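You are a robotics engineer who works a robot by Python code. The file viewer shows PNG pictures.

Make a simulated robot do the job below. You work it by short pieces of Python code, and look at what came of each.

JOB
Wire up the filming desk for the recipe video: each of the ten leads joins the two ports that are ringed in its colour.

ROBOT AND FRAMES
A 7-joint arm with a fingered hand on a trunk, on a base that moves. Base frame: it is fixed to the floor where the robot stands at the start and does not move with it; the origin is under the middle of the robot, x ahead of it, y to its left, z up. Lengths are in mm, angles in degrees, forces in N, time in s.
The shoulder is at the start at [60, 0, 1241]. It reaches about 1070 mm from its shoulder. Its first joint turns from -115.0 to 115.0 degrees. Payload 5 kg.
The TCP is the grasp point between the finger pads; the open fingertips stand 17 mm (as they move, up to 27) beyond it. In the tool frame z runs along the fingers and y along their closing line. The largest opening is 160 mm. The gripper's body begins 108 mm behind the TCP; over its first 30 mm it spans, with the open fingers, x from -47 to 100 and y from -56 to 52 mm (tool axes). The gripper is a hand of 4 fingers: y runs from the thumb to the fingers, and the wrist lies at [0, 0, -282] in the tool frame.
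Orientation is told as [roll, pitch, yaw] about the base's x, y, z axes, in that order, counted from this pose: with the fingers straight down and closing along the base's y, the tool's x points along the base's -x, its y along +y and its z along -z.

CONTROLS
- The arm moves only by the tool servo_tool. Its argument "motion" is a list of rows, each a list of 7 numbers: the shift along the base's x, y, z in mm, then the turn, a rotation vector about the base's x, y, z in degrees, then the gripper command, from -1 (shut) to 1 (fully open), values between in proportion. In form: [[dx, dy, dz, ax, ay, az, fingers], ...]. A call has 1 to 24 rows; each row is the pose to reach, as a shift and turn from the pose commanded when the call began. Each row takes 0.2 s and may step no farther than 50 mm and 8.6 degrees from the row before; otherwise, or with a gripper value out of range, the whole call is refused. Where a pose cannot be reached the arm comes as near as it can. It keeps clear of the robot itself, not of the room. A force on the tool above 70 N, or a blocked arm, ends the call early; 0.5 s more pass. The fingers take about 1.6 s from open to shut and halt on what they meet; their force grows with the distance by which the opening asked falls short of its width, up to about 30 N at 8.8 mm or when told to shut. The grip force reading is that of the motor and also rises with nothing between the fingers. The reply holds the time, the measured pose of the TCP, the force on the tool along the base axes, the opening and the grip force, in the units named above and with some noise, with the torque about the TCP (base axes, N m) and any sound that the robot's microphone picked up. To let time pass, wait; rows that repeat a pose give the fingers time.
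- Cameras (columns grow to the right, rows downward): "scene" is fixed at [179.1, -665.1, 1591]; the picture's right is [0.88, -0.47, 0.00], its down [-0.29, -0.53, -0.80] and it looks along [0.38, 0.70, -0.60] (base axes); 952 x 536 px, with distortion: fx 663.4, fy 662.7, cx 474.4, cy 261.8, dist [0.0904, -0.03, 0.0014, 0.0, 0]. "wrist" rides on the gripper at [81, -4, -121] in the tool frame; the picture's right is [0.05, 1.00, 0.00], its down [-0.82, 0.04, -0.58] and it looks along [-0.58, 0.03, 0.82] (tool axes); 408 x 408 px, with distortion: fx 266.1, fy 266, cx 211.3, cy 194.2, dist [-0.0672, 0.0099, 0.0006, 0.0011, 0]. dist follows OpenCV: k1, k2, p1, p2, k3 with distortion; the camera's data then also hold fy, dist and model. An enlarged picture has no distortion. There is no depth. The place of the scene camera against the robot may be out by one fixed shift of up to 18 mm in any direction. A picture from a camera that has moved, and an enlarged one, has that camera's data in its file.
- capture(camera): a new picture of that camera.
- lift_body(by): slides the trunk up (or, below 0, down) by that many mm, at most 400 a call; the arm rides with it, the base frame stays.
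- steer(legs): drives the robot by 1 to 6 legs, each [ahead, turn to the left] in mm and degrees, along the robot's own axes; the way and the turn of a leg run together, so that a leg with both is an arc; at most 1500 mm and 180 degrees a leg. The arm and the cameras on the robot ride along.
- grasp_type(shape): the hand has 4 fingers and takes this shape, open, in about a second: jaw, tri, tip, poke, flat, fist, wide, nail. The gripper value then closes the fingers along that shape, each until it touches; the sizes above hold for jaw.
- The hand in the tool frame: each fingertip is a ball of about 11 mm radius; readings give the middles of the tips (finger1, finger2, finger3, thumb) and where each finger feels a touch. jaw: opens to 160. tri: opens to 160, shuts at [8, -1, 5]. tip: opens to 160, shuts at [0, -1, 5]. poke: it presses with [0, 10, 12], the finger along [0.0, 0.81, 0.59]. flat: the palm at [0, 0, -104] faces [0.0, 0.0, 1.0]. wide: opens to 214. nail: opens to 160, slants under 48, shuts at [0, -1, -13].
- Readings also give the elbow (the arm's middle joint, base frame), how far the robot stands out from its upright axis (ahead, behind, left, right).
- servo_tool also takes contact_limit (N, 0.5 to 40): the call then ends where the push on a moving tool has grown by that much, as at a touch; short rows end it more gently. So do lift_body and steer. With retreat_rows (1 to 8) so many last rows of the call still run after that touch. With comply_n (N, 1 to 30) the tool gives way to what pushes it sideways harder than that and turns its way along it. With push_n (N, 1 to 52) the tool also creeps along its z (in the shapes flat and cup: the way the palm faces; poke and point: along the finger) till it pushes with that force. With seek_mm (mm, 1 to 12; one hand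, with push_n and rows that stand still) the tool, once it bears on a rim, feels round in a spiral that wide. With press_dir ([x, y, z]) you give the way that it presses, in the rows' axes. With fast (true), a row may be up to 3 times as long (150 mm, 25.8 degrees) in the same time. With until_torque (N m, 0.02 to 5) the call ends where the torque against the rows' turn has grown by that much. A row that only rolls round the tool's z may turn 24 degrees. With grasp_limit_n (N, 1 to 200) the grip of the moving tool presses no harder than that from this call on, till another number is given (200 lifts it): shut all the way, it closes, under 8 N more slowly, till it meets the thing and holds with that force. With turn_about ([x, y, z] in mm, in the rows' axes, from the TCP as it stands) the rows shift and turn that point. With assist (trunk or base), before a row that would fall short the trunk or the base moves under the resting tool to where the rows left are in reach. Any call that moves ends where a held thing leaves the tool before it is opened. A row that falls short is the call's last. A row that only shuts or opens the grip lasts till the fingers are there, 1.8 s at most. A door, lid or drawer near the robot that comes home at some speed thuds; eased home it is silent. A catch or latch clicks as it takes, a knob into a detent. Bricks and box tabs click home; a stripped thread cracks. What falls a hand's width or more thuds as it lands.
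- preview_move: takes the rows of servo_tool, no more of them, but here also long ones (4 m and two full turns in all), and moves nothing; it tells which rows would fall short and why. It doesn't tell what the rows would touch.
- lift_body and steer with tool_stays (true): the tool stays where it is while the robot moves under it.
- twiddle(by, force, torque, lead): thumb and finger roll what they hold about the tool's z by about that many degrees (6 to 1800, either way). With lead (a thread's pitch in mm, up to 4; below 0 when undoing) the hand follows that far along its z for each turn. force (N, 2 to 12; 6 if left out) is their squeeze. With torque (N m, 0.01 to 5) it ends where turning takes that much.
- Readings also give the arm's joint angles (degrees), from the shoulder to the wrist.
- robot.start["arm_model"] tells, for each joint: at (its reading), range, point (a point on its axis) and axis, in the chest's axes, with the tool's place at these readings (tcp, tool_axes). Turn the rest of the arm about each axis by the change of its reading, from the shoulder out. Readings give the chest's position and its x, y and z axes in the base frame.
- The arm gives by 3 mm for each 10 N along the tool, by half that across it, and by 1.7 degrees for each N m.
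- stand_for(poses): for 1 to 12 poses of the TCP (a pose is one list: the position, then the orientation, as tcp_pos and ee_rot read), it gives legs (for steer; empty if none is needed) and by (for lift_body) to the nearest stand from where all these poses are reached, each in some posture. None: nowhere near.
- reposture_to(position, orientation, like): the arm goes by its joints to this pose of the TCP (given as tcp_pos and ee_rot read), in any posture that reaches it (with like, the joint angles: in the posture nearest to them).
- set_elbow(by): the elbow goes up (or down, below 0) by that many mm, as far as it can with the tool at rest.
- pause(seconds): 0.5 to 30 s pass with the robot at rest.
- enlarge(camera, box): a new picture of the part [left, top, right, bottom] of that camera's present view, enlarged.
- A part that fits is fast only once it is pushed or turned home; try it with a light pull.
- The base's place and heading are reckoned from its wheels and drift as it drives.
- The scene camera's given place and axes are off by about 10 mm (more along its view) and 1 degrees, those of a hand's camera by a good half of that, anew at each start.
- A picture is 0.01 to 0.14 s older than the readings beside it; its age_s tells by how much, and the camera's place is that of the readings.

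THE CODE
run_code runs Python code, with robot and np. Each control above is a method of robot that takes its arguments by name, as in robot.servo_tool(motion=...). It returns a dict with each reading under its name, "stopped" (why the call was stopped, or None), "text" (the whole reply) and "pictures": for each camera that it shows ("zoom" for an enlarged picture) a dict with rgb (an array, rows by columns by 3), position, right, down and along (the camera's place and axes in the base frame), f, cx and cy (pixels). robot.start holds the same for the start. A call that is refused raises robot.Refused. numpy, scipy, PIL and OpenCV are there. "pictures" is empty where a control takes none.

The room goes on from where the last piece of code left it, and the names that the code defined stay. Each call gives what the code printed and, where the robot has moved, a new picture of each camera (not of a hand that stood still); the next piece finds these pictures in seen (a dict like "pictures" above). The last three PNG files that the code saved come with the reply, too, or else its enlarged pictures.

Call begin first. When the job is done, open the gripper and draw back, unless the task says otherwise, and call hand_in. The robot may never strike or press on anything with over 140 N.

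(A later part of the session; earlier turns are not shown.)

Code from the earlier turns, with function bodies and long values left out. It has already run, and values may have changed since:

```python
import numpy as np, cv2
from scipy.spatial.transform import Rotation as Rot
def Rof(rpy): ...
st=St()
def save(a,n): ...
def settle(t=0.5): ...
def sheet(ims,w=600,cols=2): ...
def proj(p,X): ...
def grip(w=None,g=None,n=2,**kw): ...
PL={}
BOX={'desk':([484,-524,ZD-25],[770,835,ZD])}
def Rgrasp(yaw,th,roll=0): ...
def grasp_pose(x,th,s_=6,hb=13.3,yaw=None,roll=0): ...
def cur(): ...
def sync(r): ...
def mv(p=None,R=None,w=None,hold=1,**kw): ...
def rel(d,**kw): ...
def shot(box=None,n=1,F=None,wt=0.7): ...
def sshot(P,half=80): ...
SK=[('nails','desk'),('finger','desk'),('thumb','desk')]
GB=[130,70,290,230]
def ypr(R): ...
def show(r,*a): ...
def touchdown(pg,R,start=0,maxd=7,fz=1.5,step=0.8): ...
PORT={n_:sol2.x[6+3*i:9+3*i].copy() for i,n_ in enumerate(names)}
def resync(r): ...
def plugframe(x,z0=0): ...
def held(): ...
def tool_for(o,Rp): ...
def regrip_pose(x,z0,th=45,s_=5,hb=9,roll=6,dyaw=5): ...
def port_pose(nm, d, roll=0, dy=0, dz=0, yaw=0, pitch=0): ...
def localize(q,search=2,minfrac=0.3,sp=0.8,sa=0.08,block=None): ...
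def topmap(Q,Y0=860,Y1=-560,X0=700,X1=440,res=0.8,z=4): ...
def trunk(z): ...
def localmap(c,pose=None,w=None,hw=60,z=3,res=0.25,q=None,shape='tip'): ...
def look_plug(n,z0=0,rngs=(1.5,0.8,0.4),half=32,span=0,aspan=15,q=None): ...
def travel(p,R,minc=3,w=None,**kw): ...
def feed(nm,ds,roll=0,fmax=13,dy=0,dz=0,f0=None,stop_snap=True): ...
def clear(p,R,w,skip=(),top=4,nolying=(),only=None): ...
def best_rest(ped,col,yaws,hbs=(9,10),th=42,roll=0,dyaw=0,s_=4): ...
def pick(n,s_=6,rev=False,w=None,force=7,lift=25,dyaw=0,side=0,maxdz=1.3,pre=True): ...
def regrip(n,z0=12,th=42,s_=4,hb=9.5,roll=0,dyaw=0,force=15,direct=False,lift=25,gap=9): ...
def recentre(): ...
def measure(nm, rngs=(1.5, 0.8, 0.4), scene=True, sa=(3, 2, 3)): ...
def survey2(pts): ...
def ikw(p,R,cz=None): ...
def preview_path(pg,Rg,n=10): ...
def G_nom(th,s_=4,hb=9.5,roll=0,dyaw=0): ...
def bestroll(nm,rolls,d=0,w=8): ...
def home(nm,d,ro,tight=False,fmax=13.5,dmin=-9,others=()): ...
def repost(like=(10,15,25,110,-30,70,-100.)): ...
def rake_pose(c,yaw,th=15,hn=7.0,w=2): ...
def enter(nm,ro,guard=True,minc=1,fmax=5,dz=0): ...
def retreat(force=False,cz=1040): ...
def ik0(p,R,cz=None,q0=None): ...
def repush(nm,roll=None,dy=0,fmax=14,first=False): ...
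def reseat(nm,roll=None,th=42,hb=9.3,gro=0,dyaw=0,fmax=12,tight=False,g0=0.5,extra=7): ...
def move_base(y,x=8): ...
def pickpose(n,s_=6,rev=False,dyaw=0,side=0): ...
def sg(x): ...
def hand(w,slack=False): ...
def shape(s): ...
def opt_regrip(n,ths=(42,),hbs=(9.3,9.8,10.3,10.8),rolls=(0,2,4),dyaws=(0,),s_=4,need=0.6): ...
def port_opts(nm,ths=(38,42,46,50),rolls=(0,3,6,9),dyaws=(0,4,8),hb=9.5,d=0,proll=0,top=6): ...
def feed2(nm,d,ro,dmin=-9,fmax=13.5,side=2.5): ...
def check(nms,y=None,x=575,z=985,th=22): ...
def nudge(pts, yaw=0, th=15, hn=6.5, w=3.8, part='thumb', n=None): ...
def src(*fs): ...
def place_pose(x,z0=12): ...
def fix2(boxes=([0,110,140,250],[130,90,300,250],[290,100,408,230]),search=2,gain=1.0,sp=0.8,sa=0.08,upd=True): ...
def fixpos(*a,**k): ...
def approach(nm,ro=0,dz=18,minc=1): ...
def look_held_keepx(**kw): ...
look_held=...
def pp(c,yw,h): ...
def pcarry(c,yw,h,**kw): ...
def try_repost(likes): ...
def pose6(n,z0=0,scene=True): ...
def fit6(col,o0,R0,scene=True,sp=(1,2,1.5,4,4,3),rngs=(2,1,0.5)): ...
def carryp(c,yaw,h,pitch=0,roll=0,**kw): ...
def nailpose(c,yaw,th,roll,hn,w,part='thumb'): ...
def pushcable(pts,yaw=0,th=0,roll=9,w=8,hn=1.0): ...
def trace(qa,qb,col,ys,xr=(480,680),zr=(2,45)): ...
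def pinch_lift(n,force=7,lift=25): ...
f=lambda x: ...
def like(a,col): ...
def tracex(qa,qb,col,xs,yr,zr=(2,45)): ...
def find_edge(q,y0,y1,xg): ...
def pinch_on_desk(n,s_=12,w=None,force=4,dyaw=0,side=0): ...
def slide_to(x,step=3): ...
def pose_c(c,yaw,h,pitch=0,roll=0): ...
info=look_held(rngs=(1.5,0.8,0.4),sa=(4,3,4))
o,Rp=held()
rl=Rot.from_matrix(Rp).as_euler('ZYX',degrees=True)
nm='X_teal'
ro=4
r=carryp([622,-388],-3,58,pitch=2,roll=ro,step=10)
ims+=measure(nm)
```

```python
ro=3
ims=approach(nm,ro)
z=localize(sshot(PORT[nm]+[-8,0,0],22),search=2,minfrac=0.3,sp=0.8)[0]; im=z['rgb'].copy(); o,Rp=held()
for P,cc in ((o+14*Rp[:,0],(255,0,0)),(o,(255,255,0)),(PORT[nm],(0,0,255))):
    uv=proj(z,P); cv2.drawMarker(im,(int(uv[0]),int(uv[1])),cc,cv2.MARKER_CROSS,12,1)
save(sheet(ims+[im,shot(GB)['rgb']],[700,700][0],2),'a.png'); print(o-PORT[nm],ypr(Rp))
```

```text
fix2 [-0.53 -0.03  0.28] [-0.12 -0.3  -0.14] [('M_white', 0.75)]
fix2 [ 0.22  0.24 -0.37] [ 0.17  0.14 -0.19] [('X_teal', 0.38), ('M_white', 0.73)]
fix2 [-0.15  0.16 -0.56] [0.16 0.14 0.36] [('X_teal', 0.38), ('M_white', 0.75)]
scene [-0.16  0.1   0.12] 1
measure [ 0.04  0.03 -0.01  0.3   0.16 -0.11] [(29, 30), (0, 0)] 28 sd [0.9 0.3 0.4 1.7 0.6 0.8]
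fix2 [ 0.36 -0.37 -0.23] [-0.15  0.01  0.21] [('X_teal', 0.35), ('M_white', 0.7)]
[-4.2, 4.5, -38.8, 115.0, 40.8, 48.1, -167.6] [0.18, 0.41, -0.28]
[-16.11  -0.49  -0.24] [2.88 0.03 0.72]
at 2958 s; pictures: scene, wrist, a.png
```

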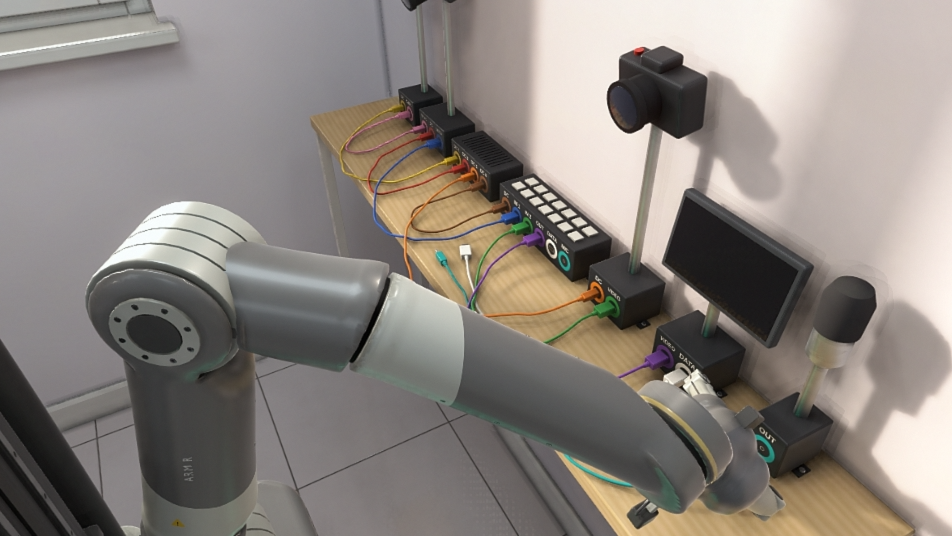

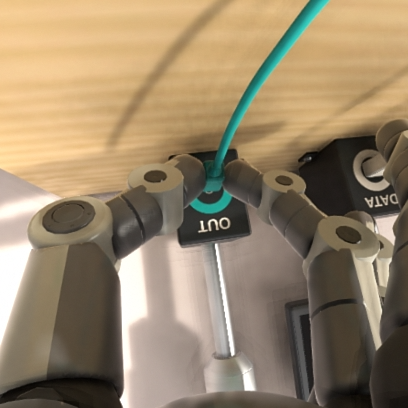

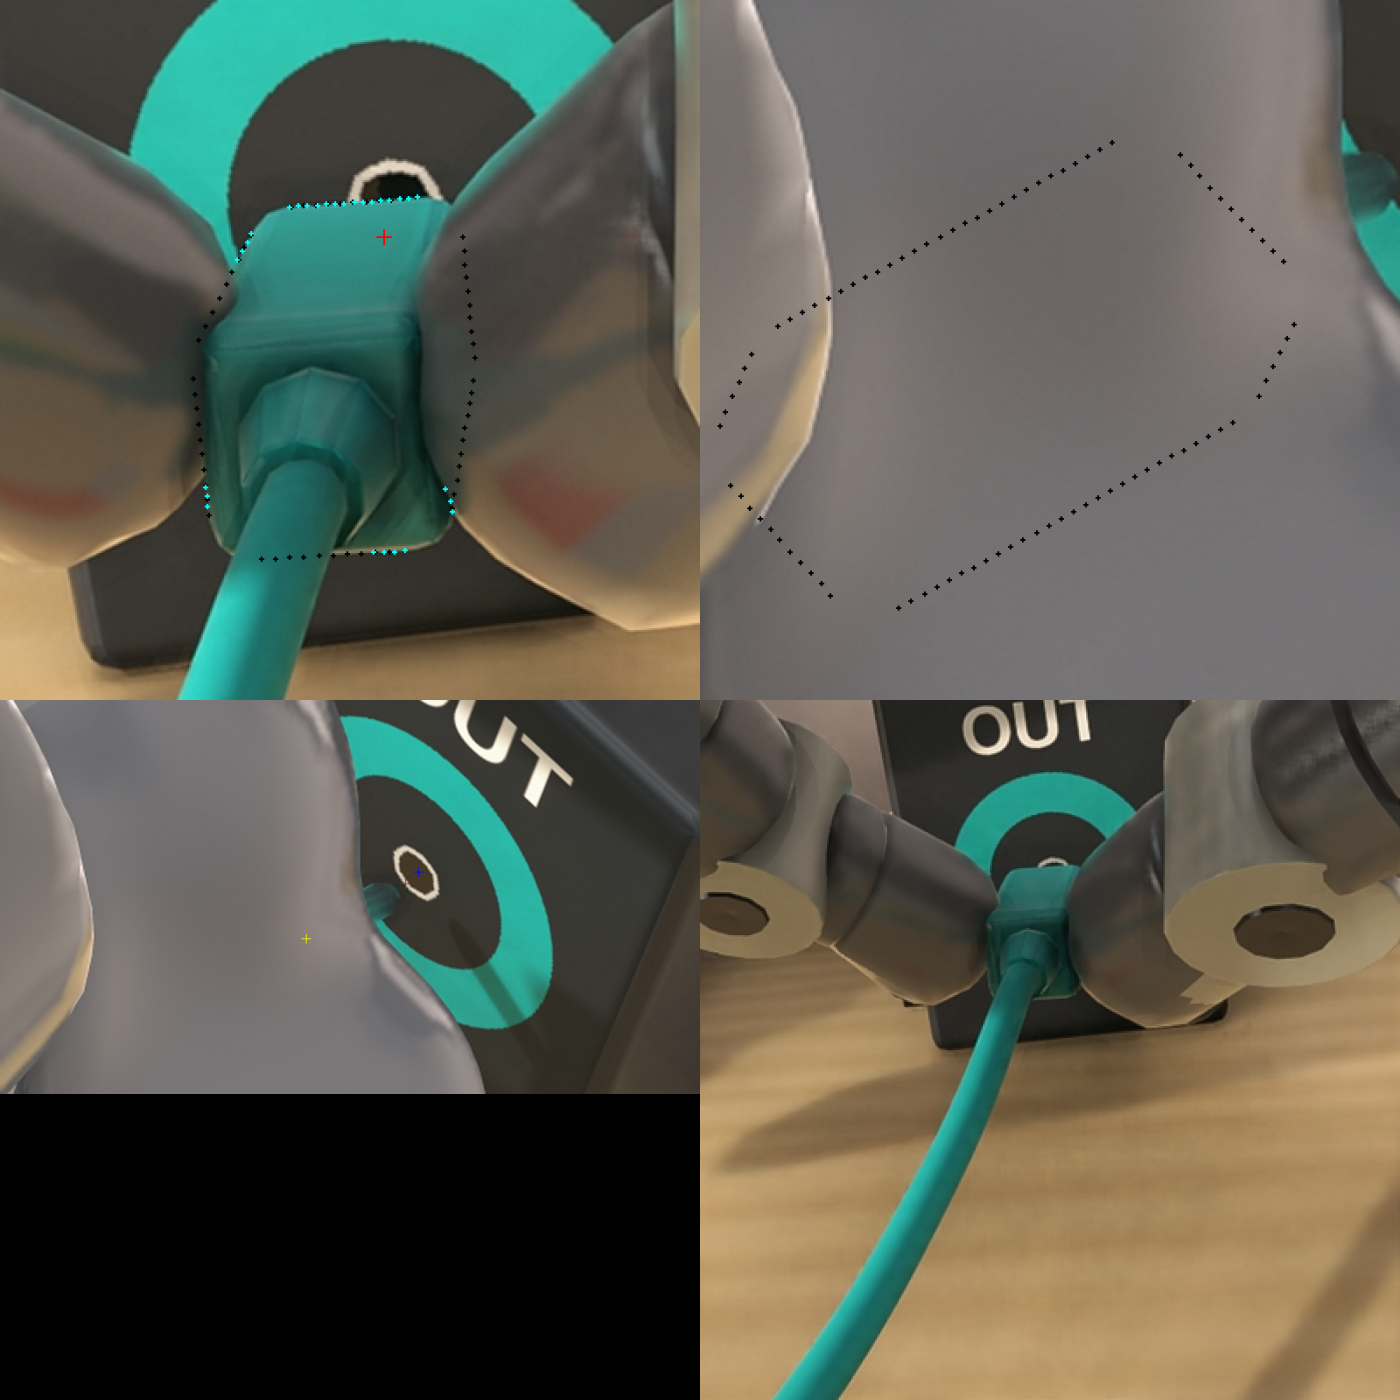

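```python
d=feed(nm,[14,13,12,11,10,9,8],ro,fmax=4.5)
z=sshot(PORT[nm]+[-8,0,0],22)
save(sheet([z['rgb'],shot(GB)['rgb']],700,2),'a.png'); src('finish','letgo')
```

```text
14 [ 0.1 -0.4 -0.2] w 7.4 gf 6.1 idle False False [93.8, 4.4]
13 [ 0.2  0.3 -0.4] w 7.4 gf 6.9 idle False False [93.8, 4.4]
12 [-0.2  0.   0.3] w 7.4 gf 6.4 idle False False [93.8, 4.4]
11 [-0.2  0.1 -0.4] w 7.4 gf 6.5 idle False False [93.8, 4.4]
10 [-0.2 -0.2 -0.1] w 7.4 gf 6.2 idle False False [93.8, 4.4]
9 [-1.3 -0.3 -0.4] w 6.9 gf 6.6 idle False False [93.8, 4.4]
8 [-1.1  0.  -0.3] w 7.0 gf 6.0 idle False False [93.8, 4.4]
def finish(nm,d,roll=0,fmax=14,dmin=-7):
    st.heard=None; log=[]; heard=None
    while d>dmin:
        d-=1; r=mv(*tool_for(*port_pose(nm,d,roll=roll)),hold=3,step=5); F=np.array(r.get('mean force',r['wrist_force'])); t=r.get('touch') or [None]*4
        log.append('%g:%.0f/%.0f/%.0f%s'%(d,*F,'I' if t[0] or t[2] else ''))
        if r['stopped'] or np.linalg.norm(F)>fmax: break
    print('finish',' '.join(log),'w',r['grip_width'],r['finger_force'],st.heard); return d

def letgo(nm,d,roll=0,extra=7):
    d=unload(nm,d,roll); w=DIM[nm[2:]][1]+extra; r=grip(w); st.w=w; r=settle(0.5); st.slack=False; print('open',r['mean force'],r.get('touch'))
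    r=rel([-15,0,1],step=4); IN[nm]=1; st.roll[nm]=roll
at 2964 s; pictures: scene, wrist, a.png
```

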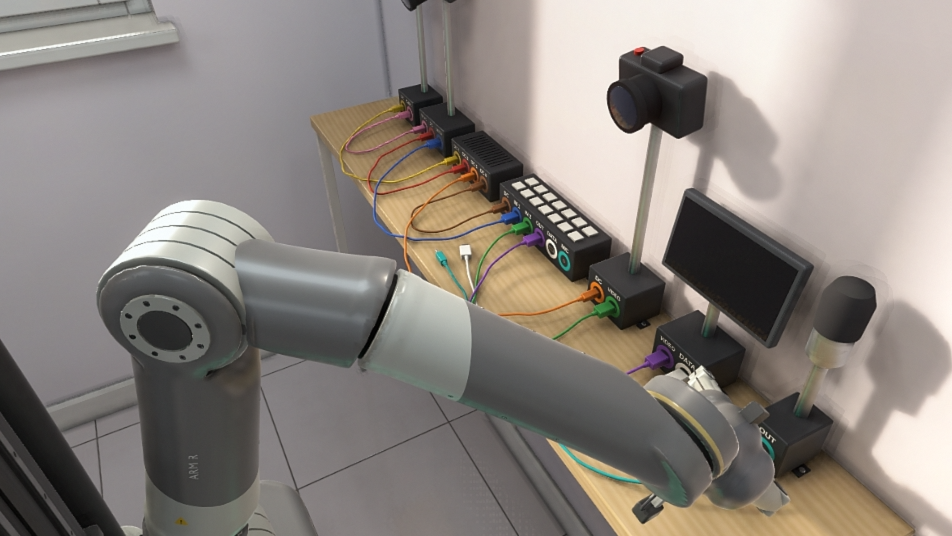

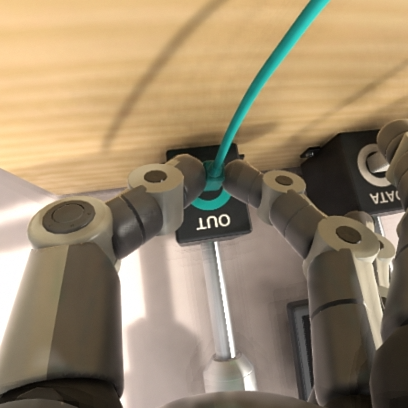

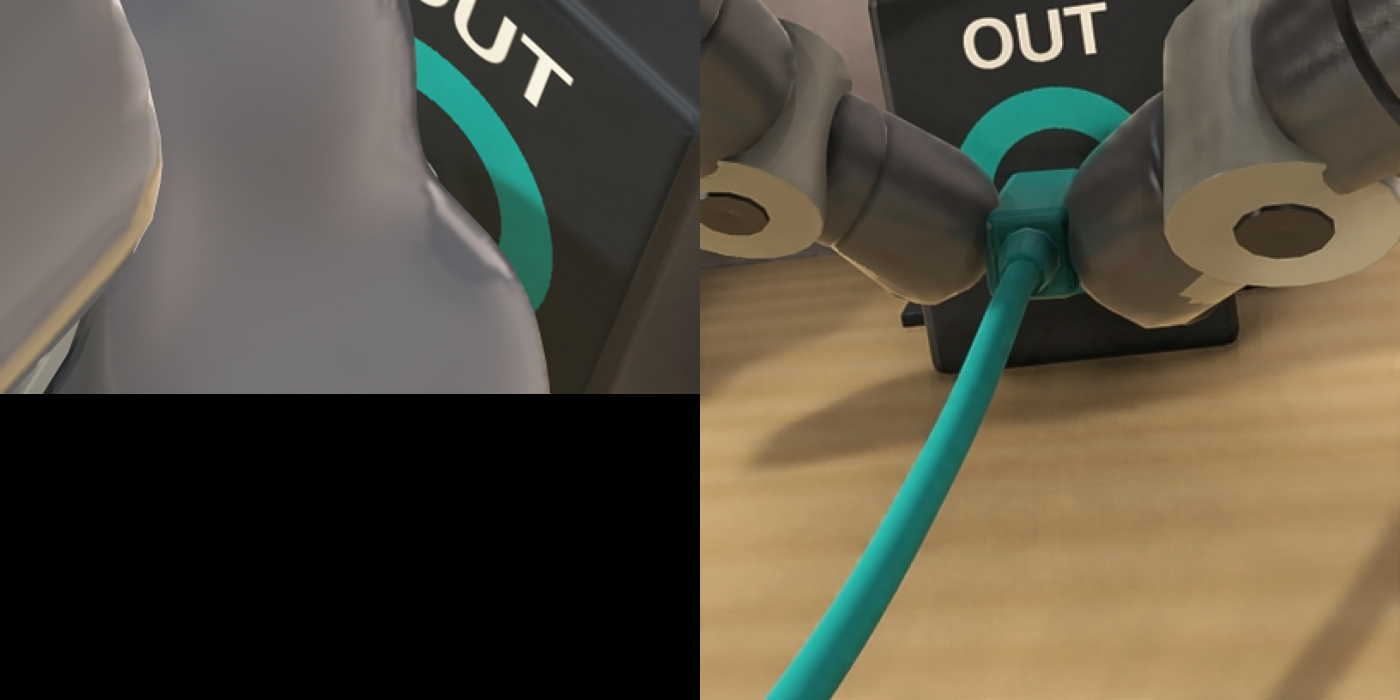

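```python
d=feed(nm,[7,6,5,4,3,2,1,0,-1,-2,-3],ro,fmax=8)
save(sheet([shot(GB)['rgb']],600,1),'a.png'); print(st.heard)
```

```text
7 [-1.7  0.1  0. ] w 7.3 gf 6.5 idle False False [93.8, 4.4]
6 [-2.9  0.1 -0. ] w 7.8 gf 14.4 idle False False [93.8, 4.4]
5 [-3.8 -0.2 -0.1] w 7.8 gf 14.0 idle False False [93.8, 4.4]
4 [-2.6 -0.1 -0.2] w 7.7 gf 14.0 idle False False [93.8, 4.4]
3 [-4.1 -0.4 -0.3] w 7.7 gf 14.0 idle False False [93.8, 4.4]
2 [-4.8 -0.4 -0.5] w 7.7 gf 14.0 idle False False [93.8, 4.4]
1 [-6.2 -0.5 -0.5] w 7.7 gf 13.9 idle False False [93.8, 4.4]
0 [-8.9 -0.2 -0.9] w 7.7 gf 14.2 idle False False [93.8, 4.4]
None
at 2971 s; pictures: scene, wrist, a.png
```

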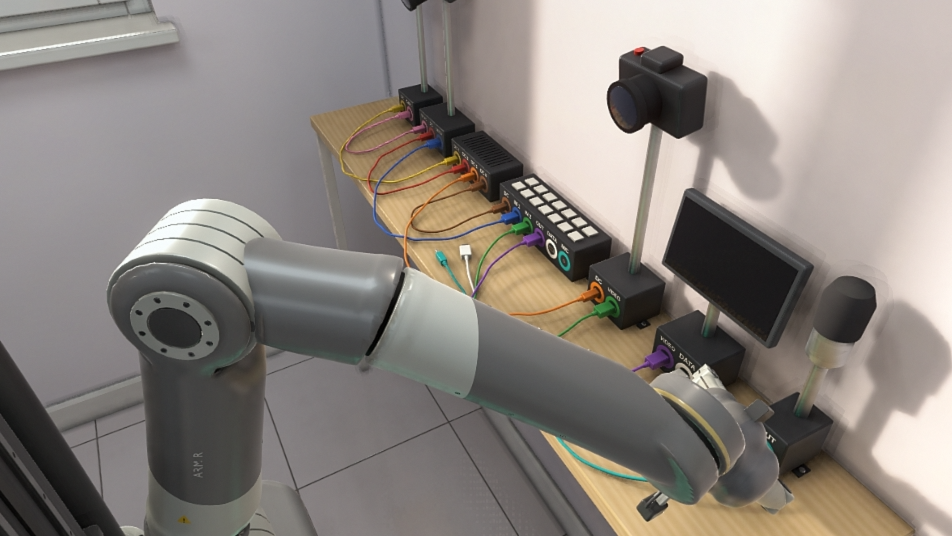

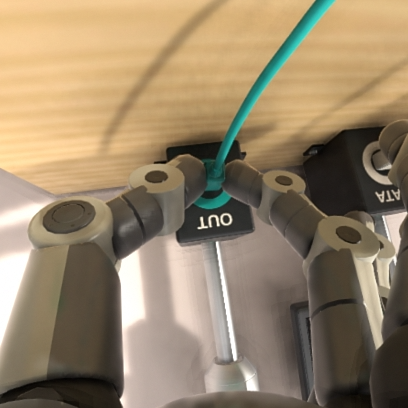

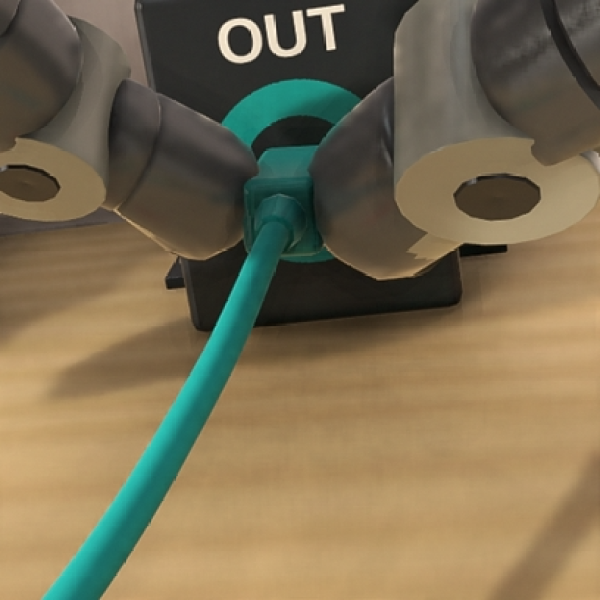

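```python
d=home(nm,0,ro,fmax=13.5,dmin=-9); print(d)
```

```text
HEARD snap
finish -1:-9/-0/-1 -2:-10/-0/-0 -3:-12/-1/-1 -4:-13/-0/-1 -5:-13/0/-1 -6:-10/-1/-1 -7:-10/-0/-1 -8:-11/-1/-1 -9:-14/0/-1 w 7.8 14.0 snap
unloaded at -2.9 [-1.02, -0.58, -0.57]
open [-0.29, 0.05, 0.21] None
gap X_teal [ 0.19  0.08  0.23  4.41  0.4  -0.68] 108 193
None
at 2987 s; pictures: scene, wrist, a.png
```

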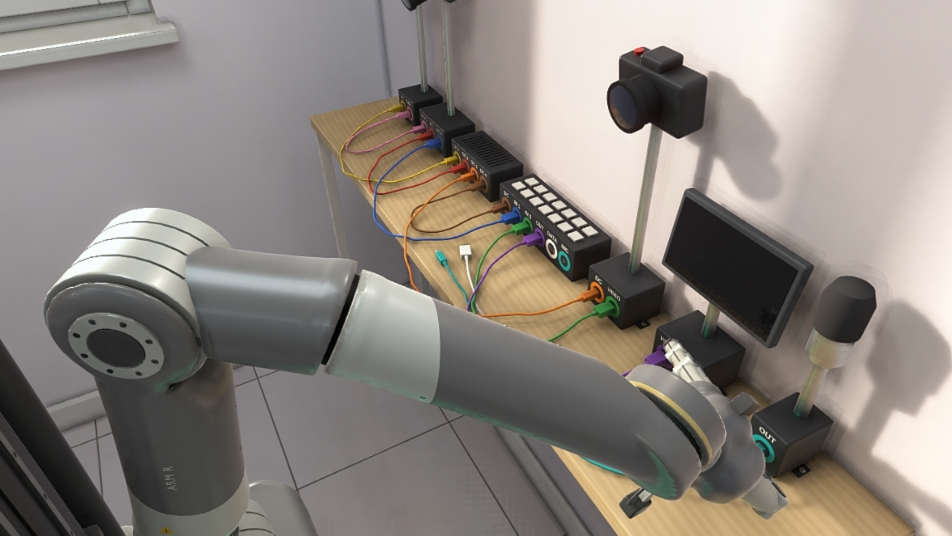

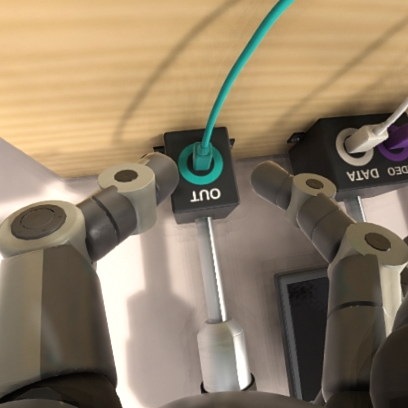

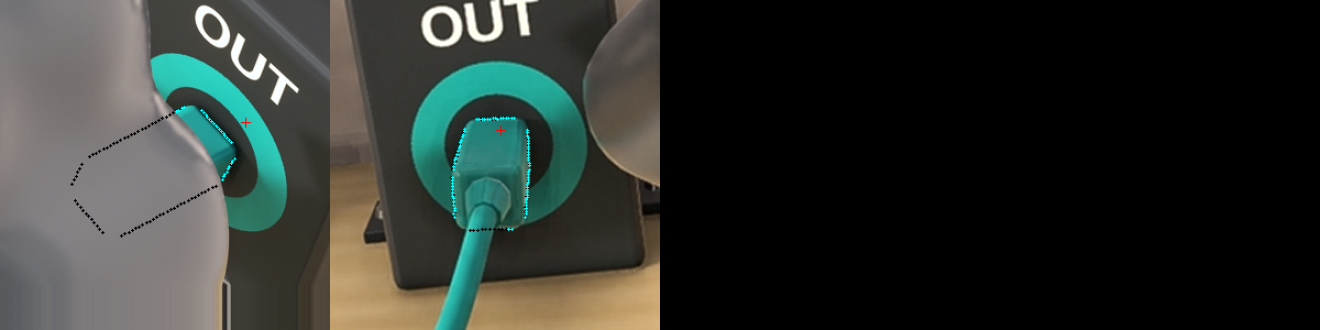

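```python
r=travel([590,-370,1010],Rof([0,-25,0]),w=40,guard=False); trunk(1040)
r=travel([480,-280,1120],Rof([0,-5,0]),w=30,guard=False); r=travel([440,-130,1180],Rof([0,0,0]),guard=False); repost()
Q=survey2([[500,-330,1120],[515,-170,1120],[520,0,1120],[520,150,1120]])
m=topmap(Q,300,-450,X1=410,res=0.5); save(m,'a.png'); print(st.last['joint angles'])
```

```text
reposture None [14.3, -10.3, 21.9, 100.1, -31.2, 109.0, -114.4]
[-12.1, 20.2, 38.2, 78.3, -48.0, 96.9, -66.0]
at 3005 s; pictures: scene, wrist, a.png
```

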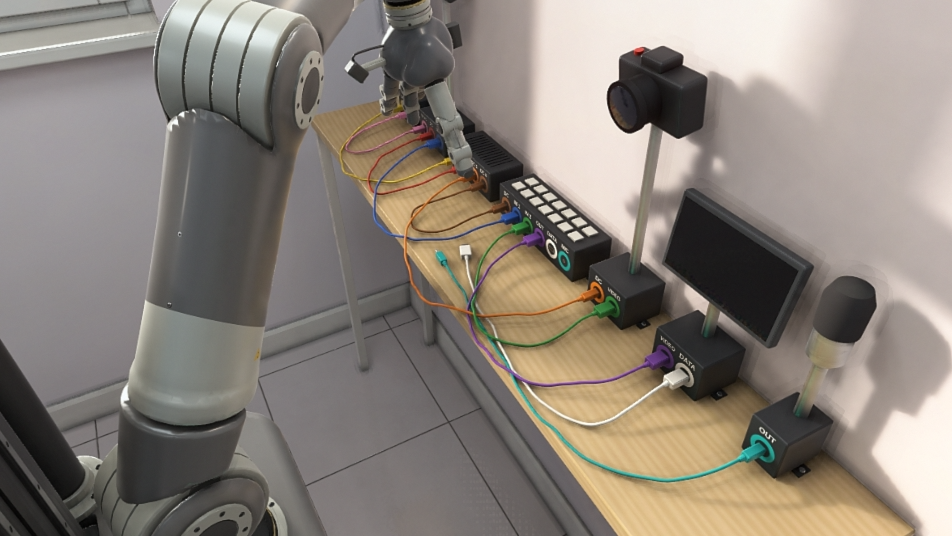

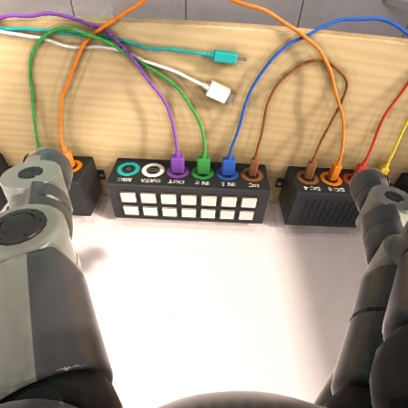

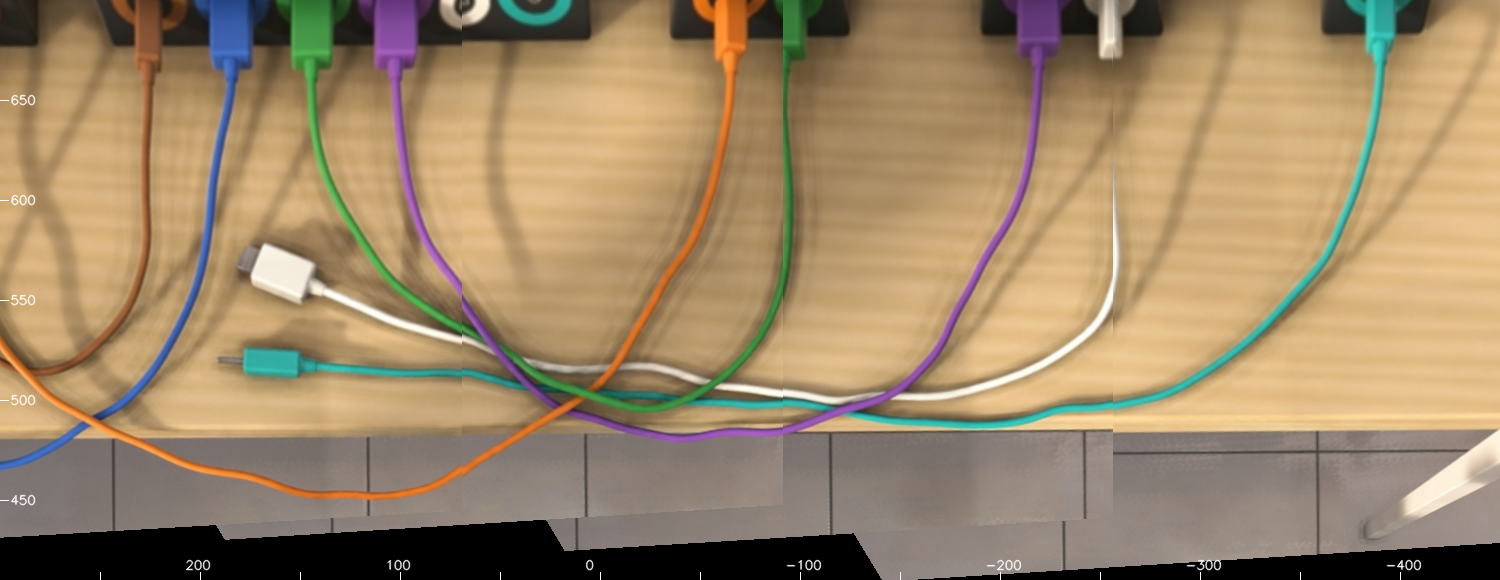

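```python
r=travel([535,140,1010],Rgrasp(50,0,0),w=60); r=travel([540,150,950],Rgrasp(75,0,0),w=60); print(r['joint angles'])
PL['teal+']=np.array([519,163,86.]); PL['teal+'],i2=look_plug('teal+',span=6,aspan=10); PL['white+'],i3=look_plug('white+',span=3,aspan=8)
out=best_rest('teal+','white',(84,88,92,96),hbs=(10,),roll=9,dyaw=8,s_=3.5)
for o in out[:4]: print(o)
xw=np.array([*PL['teal+'][:2],90.]); P=regrip_pose(xw,12,42,3.5,10,9,8)
for cz in (900,970,1040): print(cz,ik0(*P,cz,[10,30,50,110,-30,60,-150]))
m=localmap([540,150],pickpose('white+',8),(28,19),hw=65)
save(sheet([m,i2['im'],i3['im']],520,3),'a.png')
```

```text
[-3.8, 36.8, 46.8, 85.2, -49.4, 84.0, -132.6]
look teal+ [518.63 163.64  86.72] d [-0.37  0.64  0.72] 114 114 0.9857906699180603
look white+ [563.22 158.43  68.44] d [0.45 1.01 0.29] 135 138 0.9493281841278076
(5.8, 96, 10, -3, np.float64(0.0), array([518.94, 160.66,  96.  ]), (5.8, 'thumb', 'teal+'))
(5.5, 96, 10, -1.5, np.float64(0.0), array([518.78, 162.15,  96.  ]), (5.5, 'thumb', 'teal+'))
(5.3, 96, 10, 0, np.float64(0.0), array([518.63, 163.64,  96.  ]), (5.3, 'thumb', 'teal+'))
(5.2, 92, 10, -3, np.float64(0.0), array([518.73, 160.65,  92.  ]), (5.2, 'thumb', 'teal+'))
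900 ([32, 40, 73, 96, -14, 66, -168], np.float64(0.01))
970 ([30, 45, 69, 100, -14, 58, -168], np.float64(0.0))
1040 ([28, 50, 65, 103, -15, 50, -168], np.float64(0.0))
at 3009 s; pictures: scene, wrist, a.png
```

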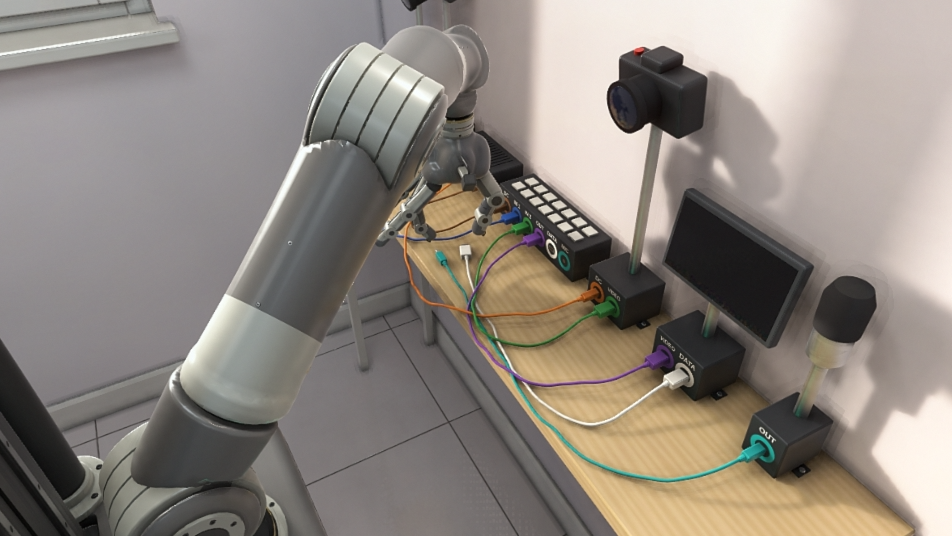

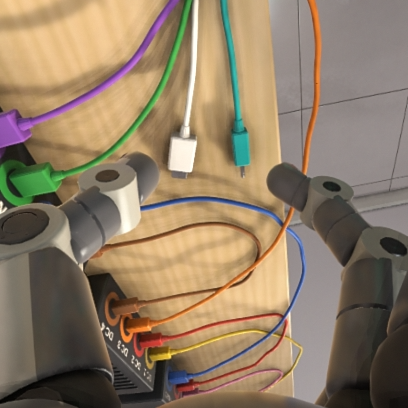

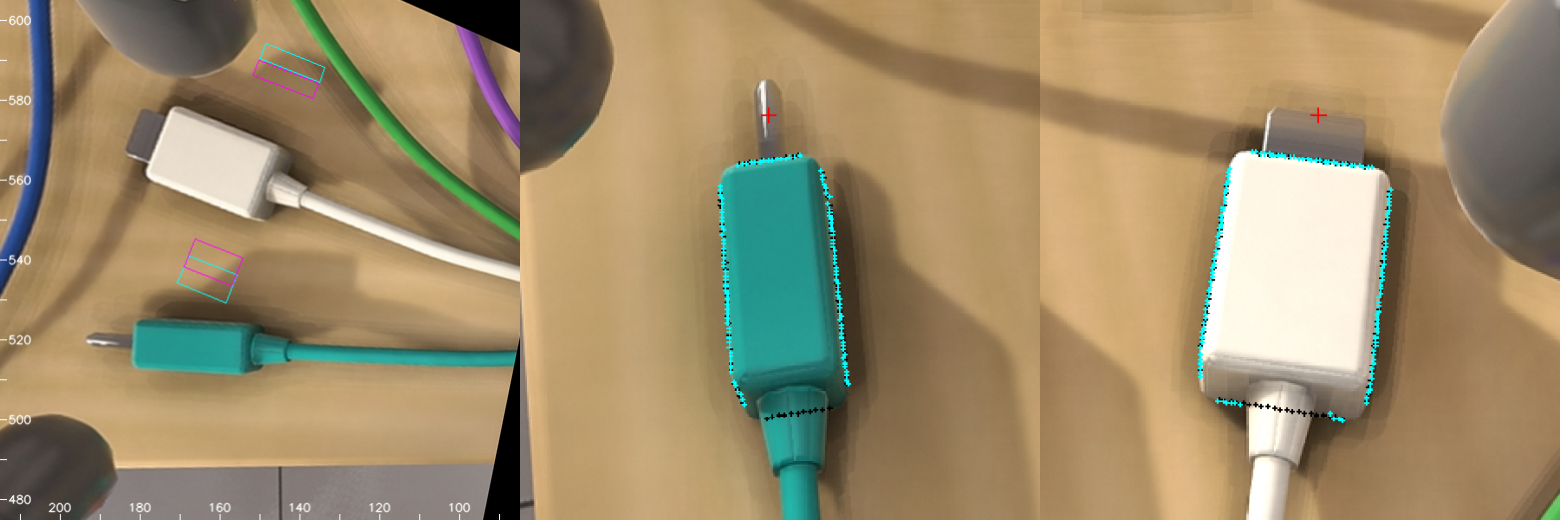

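```python
pg,Rg=pickpose('white+',8,False,0,-0.5); print(clear(pg,Rg,26,SK,nolying=['white+'],top=4))
r=travel(pg+[0,0,45],Rg,w=26)
ims=pick('white+',8,w=26,side=0,lift=28)
save(sheet(ims+[shot(GB)['rgb'],sshot(np.array([545,150,895.]),60)['rgb']],450,4),'a.png'); print(held())
```

```text
[(1.7, 'finger', 'teal+'), (6.3, 'nails', 'teal+'), (9.9, 'finger', 'teal+pin'), (11.5, 'finger', 'teal+boot')]
[(1.4, 'finger', 'teal+'), (5.9, 'nails', 'teal+')]
look white+ [563.58 157.04  68.21] d [ 0.36 -1.39 -0.24] 128 135 0.9949348568916321
down -0.4 w 25.0 gf 0.0 F [0.12, -0.24, 1.78] tips [0.5, 23.4, 5.6] [0.1, -26.3, 4.3] [30.5, 123.9, -15.4] touch [None, [2.0, 36.8, 7.7], None, [-1.8, -29.7, 19.5]] 
shut w 15.4 gf 7.1 F [0.68, -0.2, 1.63] tips [0.1, 16.9, 6.0] [-0.6, -20.5, 3.9] [29.6, 96.3, 3.5] touch [None, [0.1, 8.0, 5.9], None, [0.2, -14.0, 10.2]] 
STOPPED stopped in row 5: the held thing left the tool; the commanded pose is now the measured one
t 3018.4 tcp [554.8, 140.6, 912.0] rot [0.2, 0.1, 67.3] F [0.3, 0.8, 0.0] M [-0.01, -0.04, 0.0] w 4.6 gf 0.7 stop stopped in row 5: the held thing left the tool; the commanded pose is now the measured 
lifted w 4.6 0.7 None
Traceback (most recent call last):
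  File "code374", line 3, in <module>
    ims=pick('white+',8,w=26,side=0,lift=28)
RuntimeError: lost
at 3018 s; pictures: scene, wrist, 4569_zoom.png
```

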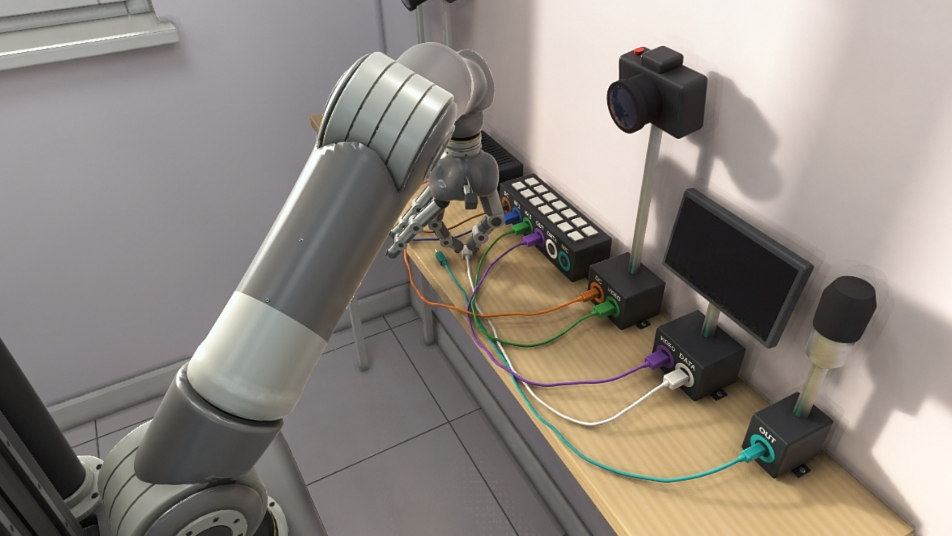

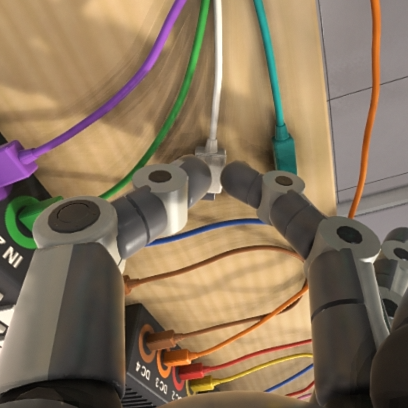

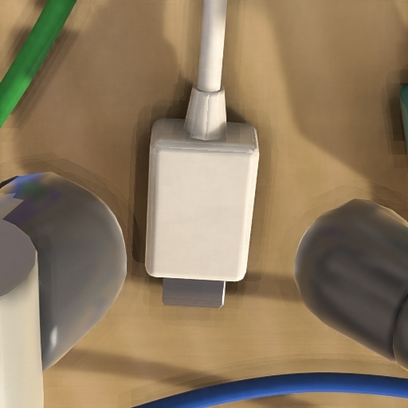

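```python
r=settle(0.5); resync(r); sync(settle(0.5)); st.slack=False
r=rel([0,0,14],step=5); r=grip(50); st.w=50; r=rel([-10,5,20],step=8)
PL['teal+'],i2=look_plug('teal+',span=6,aspan=15); PL['white+'],i3=look_plug('white+',span=6,aspan=15)
m=localmap([540,150],pickpose('white+',8),(28,19),hw=65)
save(sheet([m,i2['im'],i3['im']],520,3),'a.png')
```

```text
look teal+ [518.46 161.58  86.54] d [-0.16 -2.07 -0.18] 110 115 0.9905121326446533
look white+ [565.8  155.44  65.57] d [ 2.22 -1.6  -2.64] 135 137 0.9638419151306152
at 3023 s; pictures: scene, wrist, a.png
```

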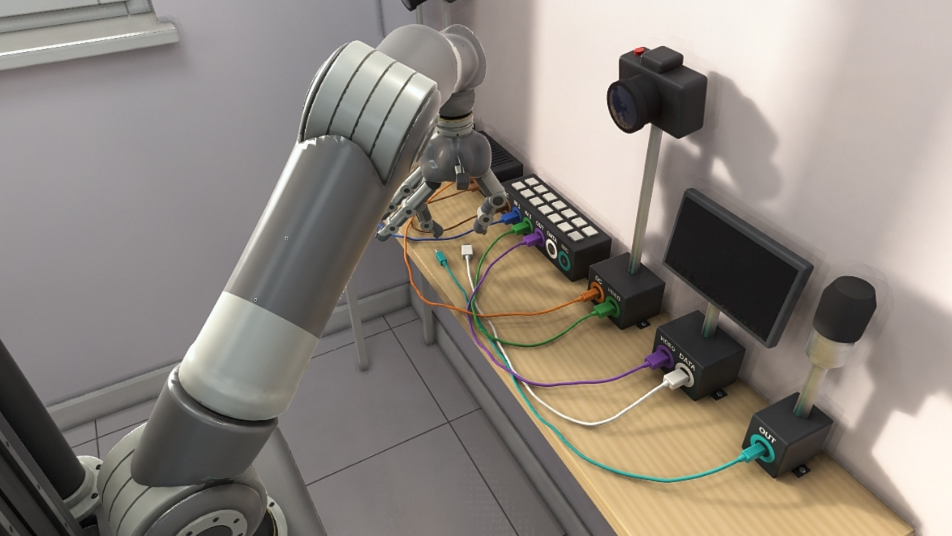

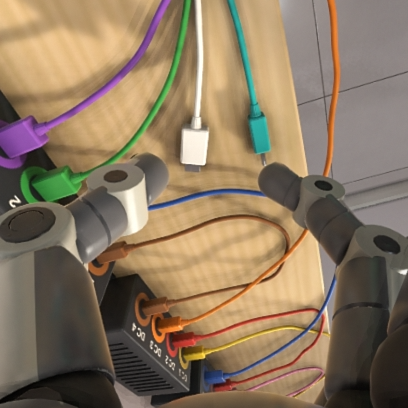

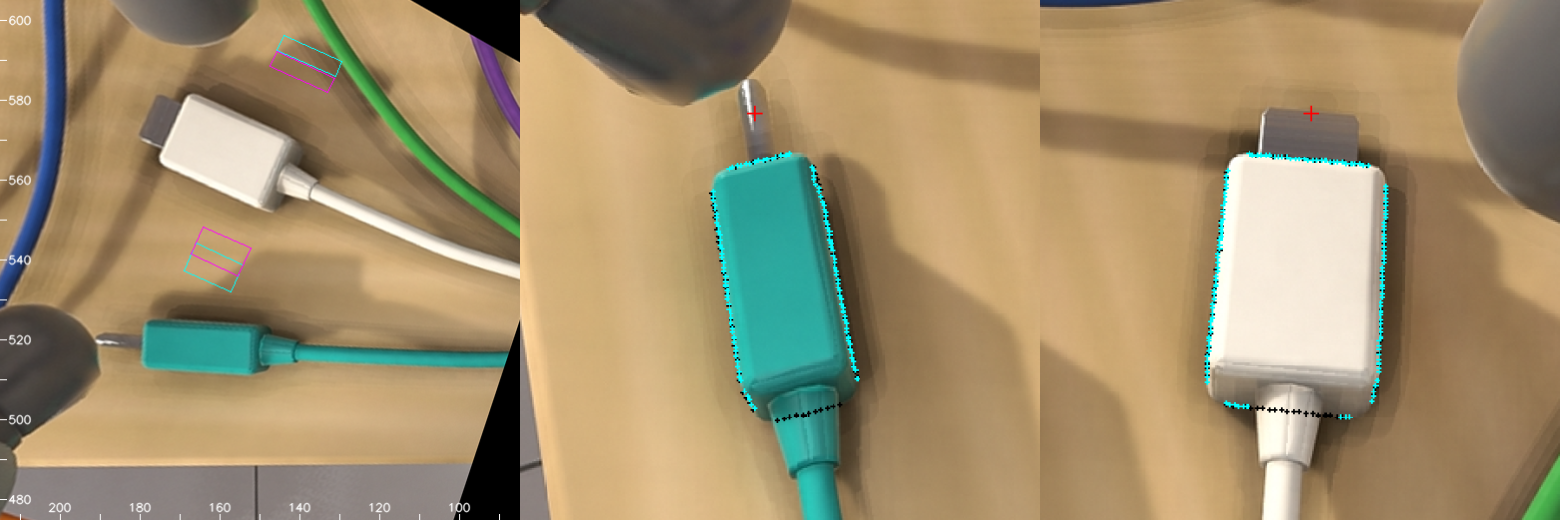

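```python
n='white+'; st.n=n; w=25
pg,Rg=pickpose(n,9,False,0,0); print(clear(pg,Rg,w,SK,nolying=[n],top=3))
r=travel(pg+[0,0,40],Rg,w=w); r=mv(pg+[0,0,14],Rg,step=6); PL[n],info=look_plug(n,span=2,aspan=6); pg,Rg=pickpose(n,9,False,0,0)
r=touchdown(pg,Rg,3.2,maxd=6,fz=0.9); r=rel([0,0,0.7],hold=2); show(r)
r=grip(21); r=grip(g=-1,n=3,grasp_limit_n=7); r=settle(0.6); show(r,'shut')
save(sheet([shot(GB)['rgb'],sshot(np.array([560,150,890.]),40)['rgb']],600,2),'a.png')
```

```text
[(4.0, 'finger', 'teal+'), (9.5, 'nails', 'teal+'), (10.4, 'finger', 'teal+pin')]
look white+ [565.48 156.62  65.63] d [-0.32  1.18  0.06] 132 135 0.985273003578186
down -0.6 w 26.2 gf 0.1 F [0.28, -0.7, 2.56] tips [0.2, 23.4, 5.9] [-0.1, -23.3, 4.0] [29.4, 124.8, -15.4] touch [None, None, None, [-1.2, -28.9, 18.7]] 
w 26.2 gf 0.0 F [-0.1, 0.2, 1.01] tips [0.2, 23.4, 5.9] [-0.1, -23.3, 4.0] [29.4, 124.8, -15.4] touch [None, None, None, [-2.2, -29.3, 19.2]] 
shut w 14.2 gf 7.6 F [0.73, -0.31, 1.43] tips [0.3, 17.3, 6.1] [0.6, -20.2, 3.6] [30.5, 97.6, 3.5] touch [None, [0.4, 8.9, 6.7], None, [0.6, -13.2, 9.5]]
at 3034 s; pictures: scene, wrist, a.png
```

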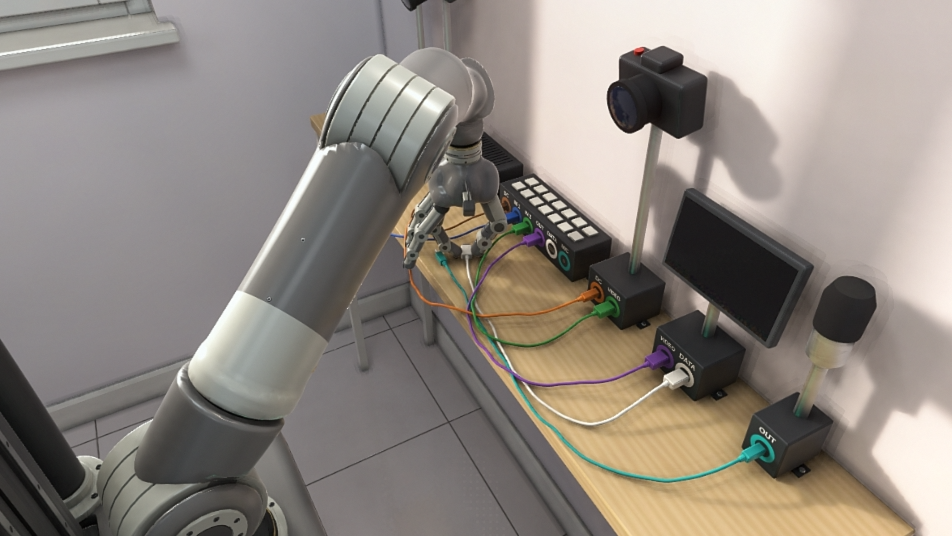

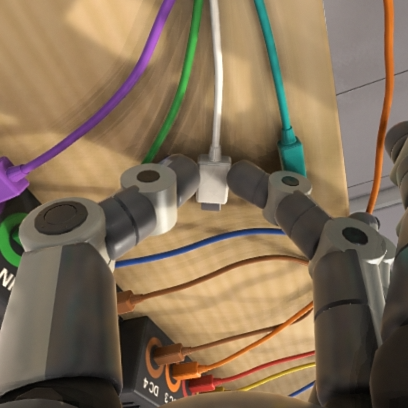

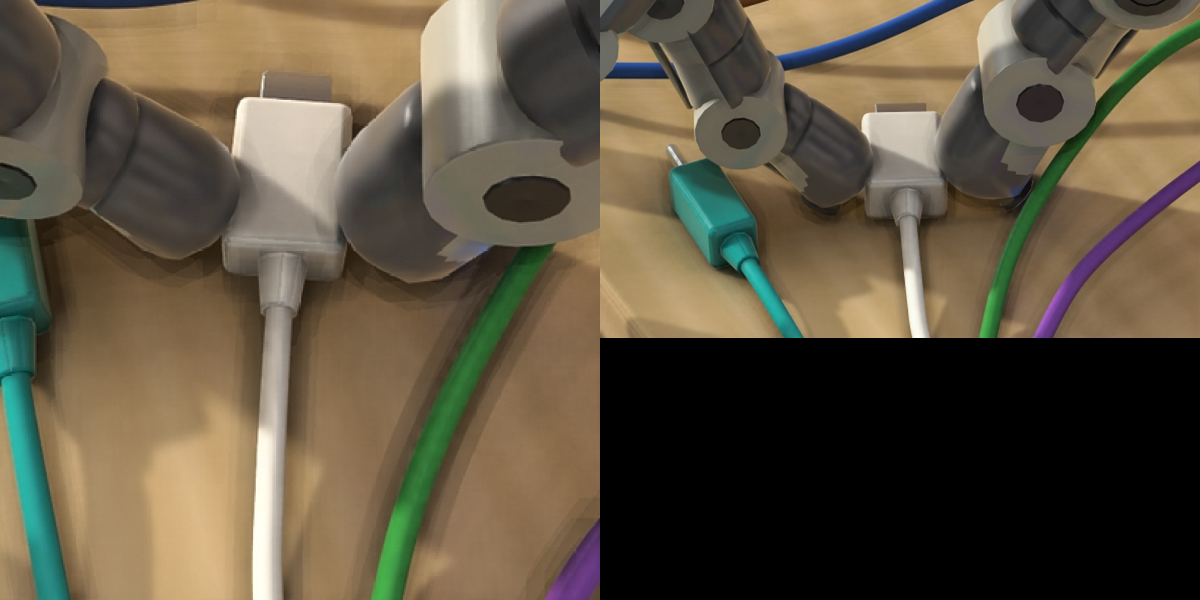

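```python
r=grip(23); st.w=23; r=rel([0,0,2.5],hold=2)
PL[n],info=look_plug(n,span=2,aspan=6)
pg,Rg=grasp_pose(PL[n],0,9,hb=14.1,roll=-4.2)
r=touchdown(pg,Rg,2.0,maxd=5,fz=1.4,step=0.5); r=rel([0,0,0.2],hold=2)
r=grip(g=-1,n=3,grasp_limit_n=6); r=settle(0.6); show(r,'shut')
p,R=cur(); o,Rp=plugframe(PL[n]); st.G=(R.T@(o-p),R.T@Rp); st.col='white'; st.slack=True
r=rel([0,0,5],step=1.5,hold=2); show(r,'5 up')
ims=look_held(span=3,sp=(1,2,1),sa=(5,3,5))['im']
save(sheet(ims+[shot(GB)['rgb'],sshot(np.array([560,150,890.]),40)['rgb']],500,3),'a.png')
```

```text
look white+ [565.12 157.14  65.37] d [-0.36  0.52 -0.26] 125 134 0.9718456864356995
down -0.3 w 23.5 gf 0.0 F [0.63, 0.46, 2.1] tips [0.3, 21.5, 6.1] [1.0, -23.6, 4.1] [29.8, 122.3, -11.8] touch [None, [0.7, 19.4, 18.1], None, None] 
shut w 16.9 gf 5.8 F [-0.21, 0.1, 0.11] tips [-0.6, 16.7, 6.3] [-0.2, -19.4, 4.2] [30.1, 97.9, 3.1] touch [None, [0.2, 8.4, 6.2], None, [-0.6, -10.4, 6.9]] 
5 up w 16.9 gf 5.9 F [0.49, -0.1, -0.58] tips [-0.6, 16.7, 6.3] [-0.2, -19.4, 4.2] [29.5, 95.4, 4.3] touch [None, [-0.2, 7.3, 6.0], None, [-0.1, -11.3, 7.2]] 
held d [-0.34 -0.38  0.28] [ 2.22 -0.36  0.26] 73 80 sd [0.1 0.7 1.3 1.3 0.4]
at 3045 s; pictures: scene, wrist, a.png
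```

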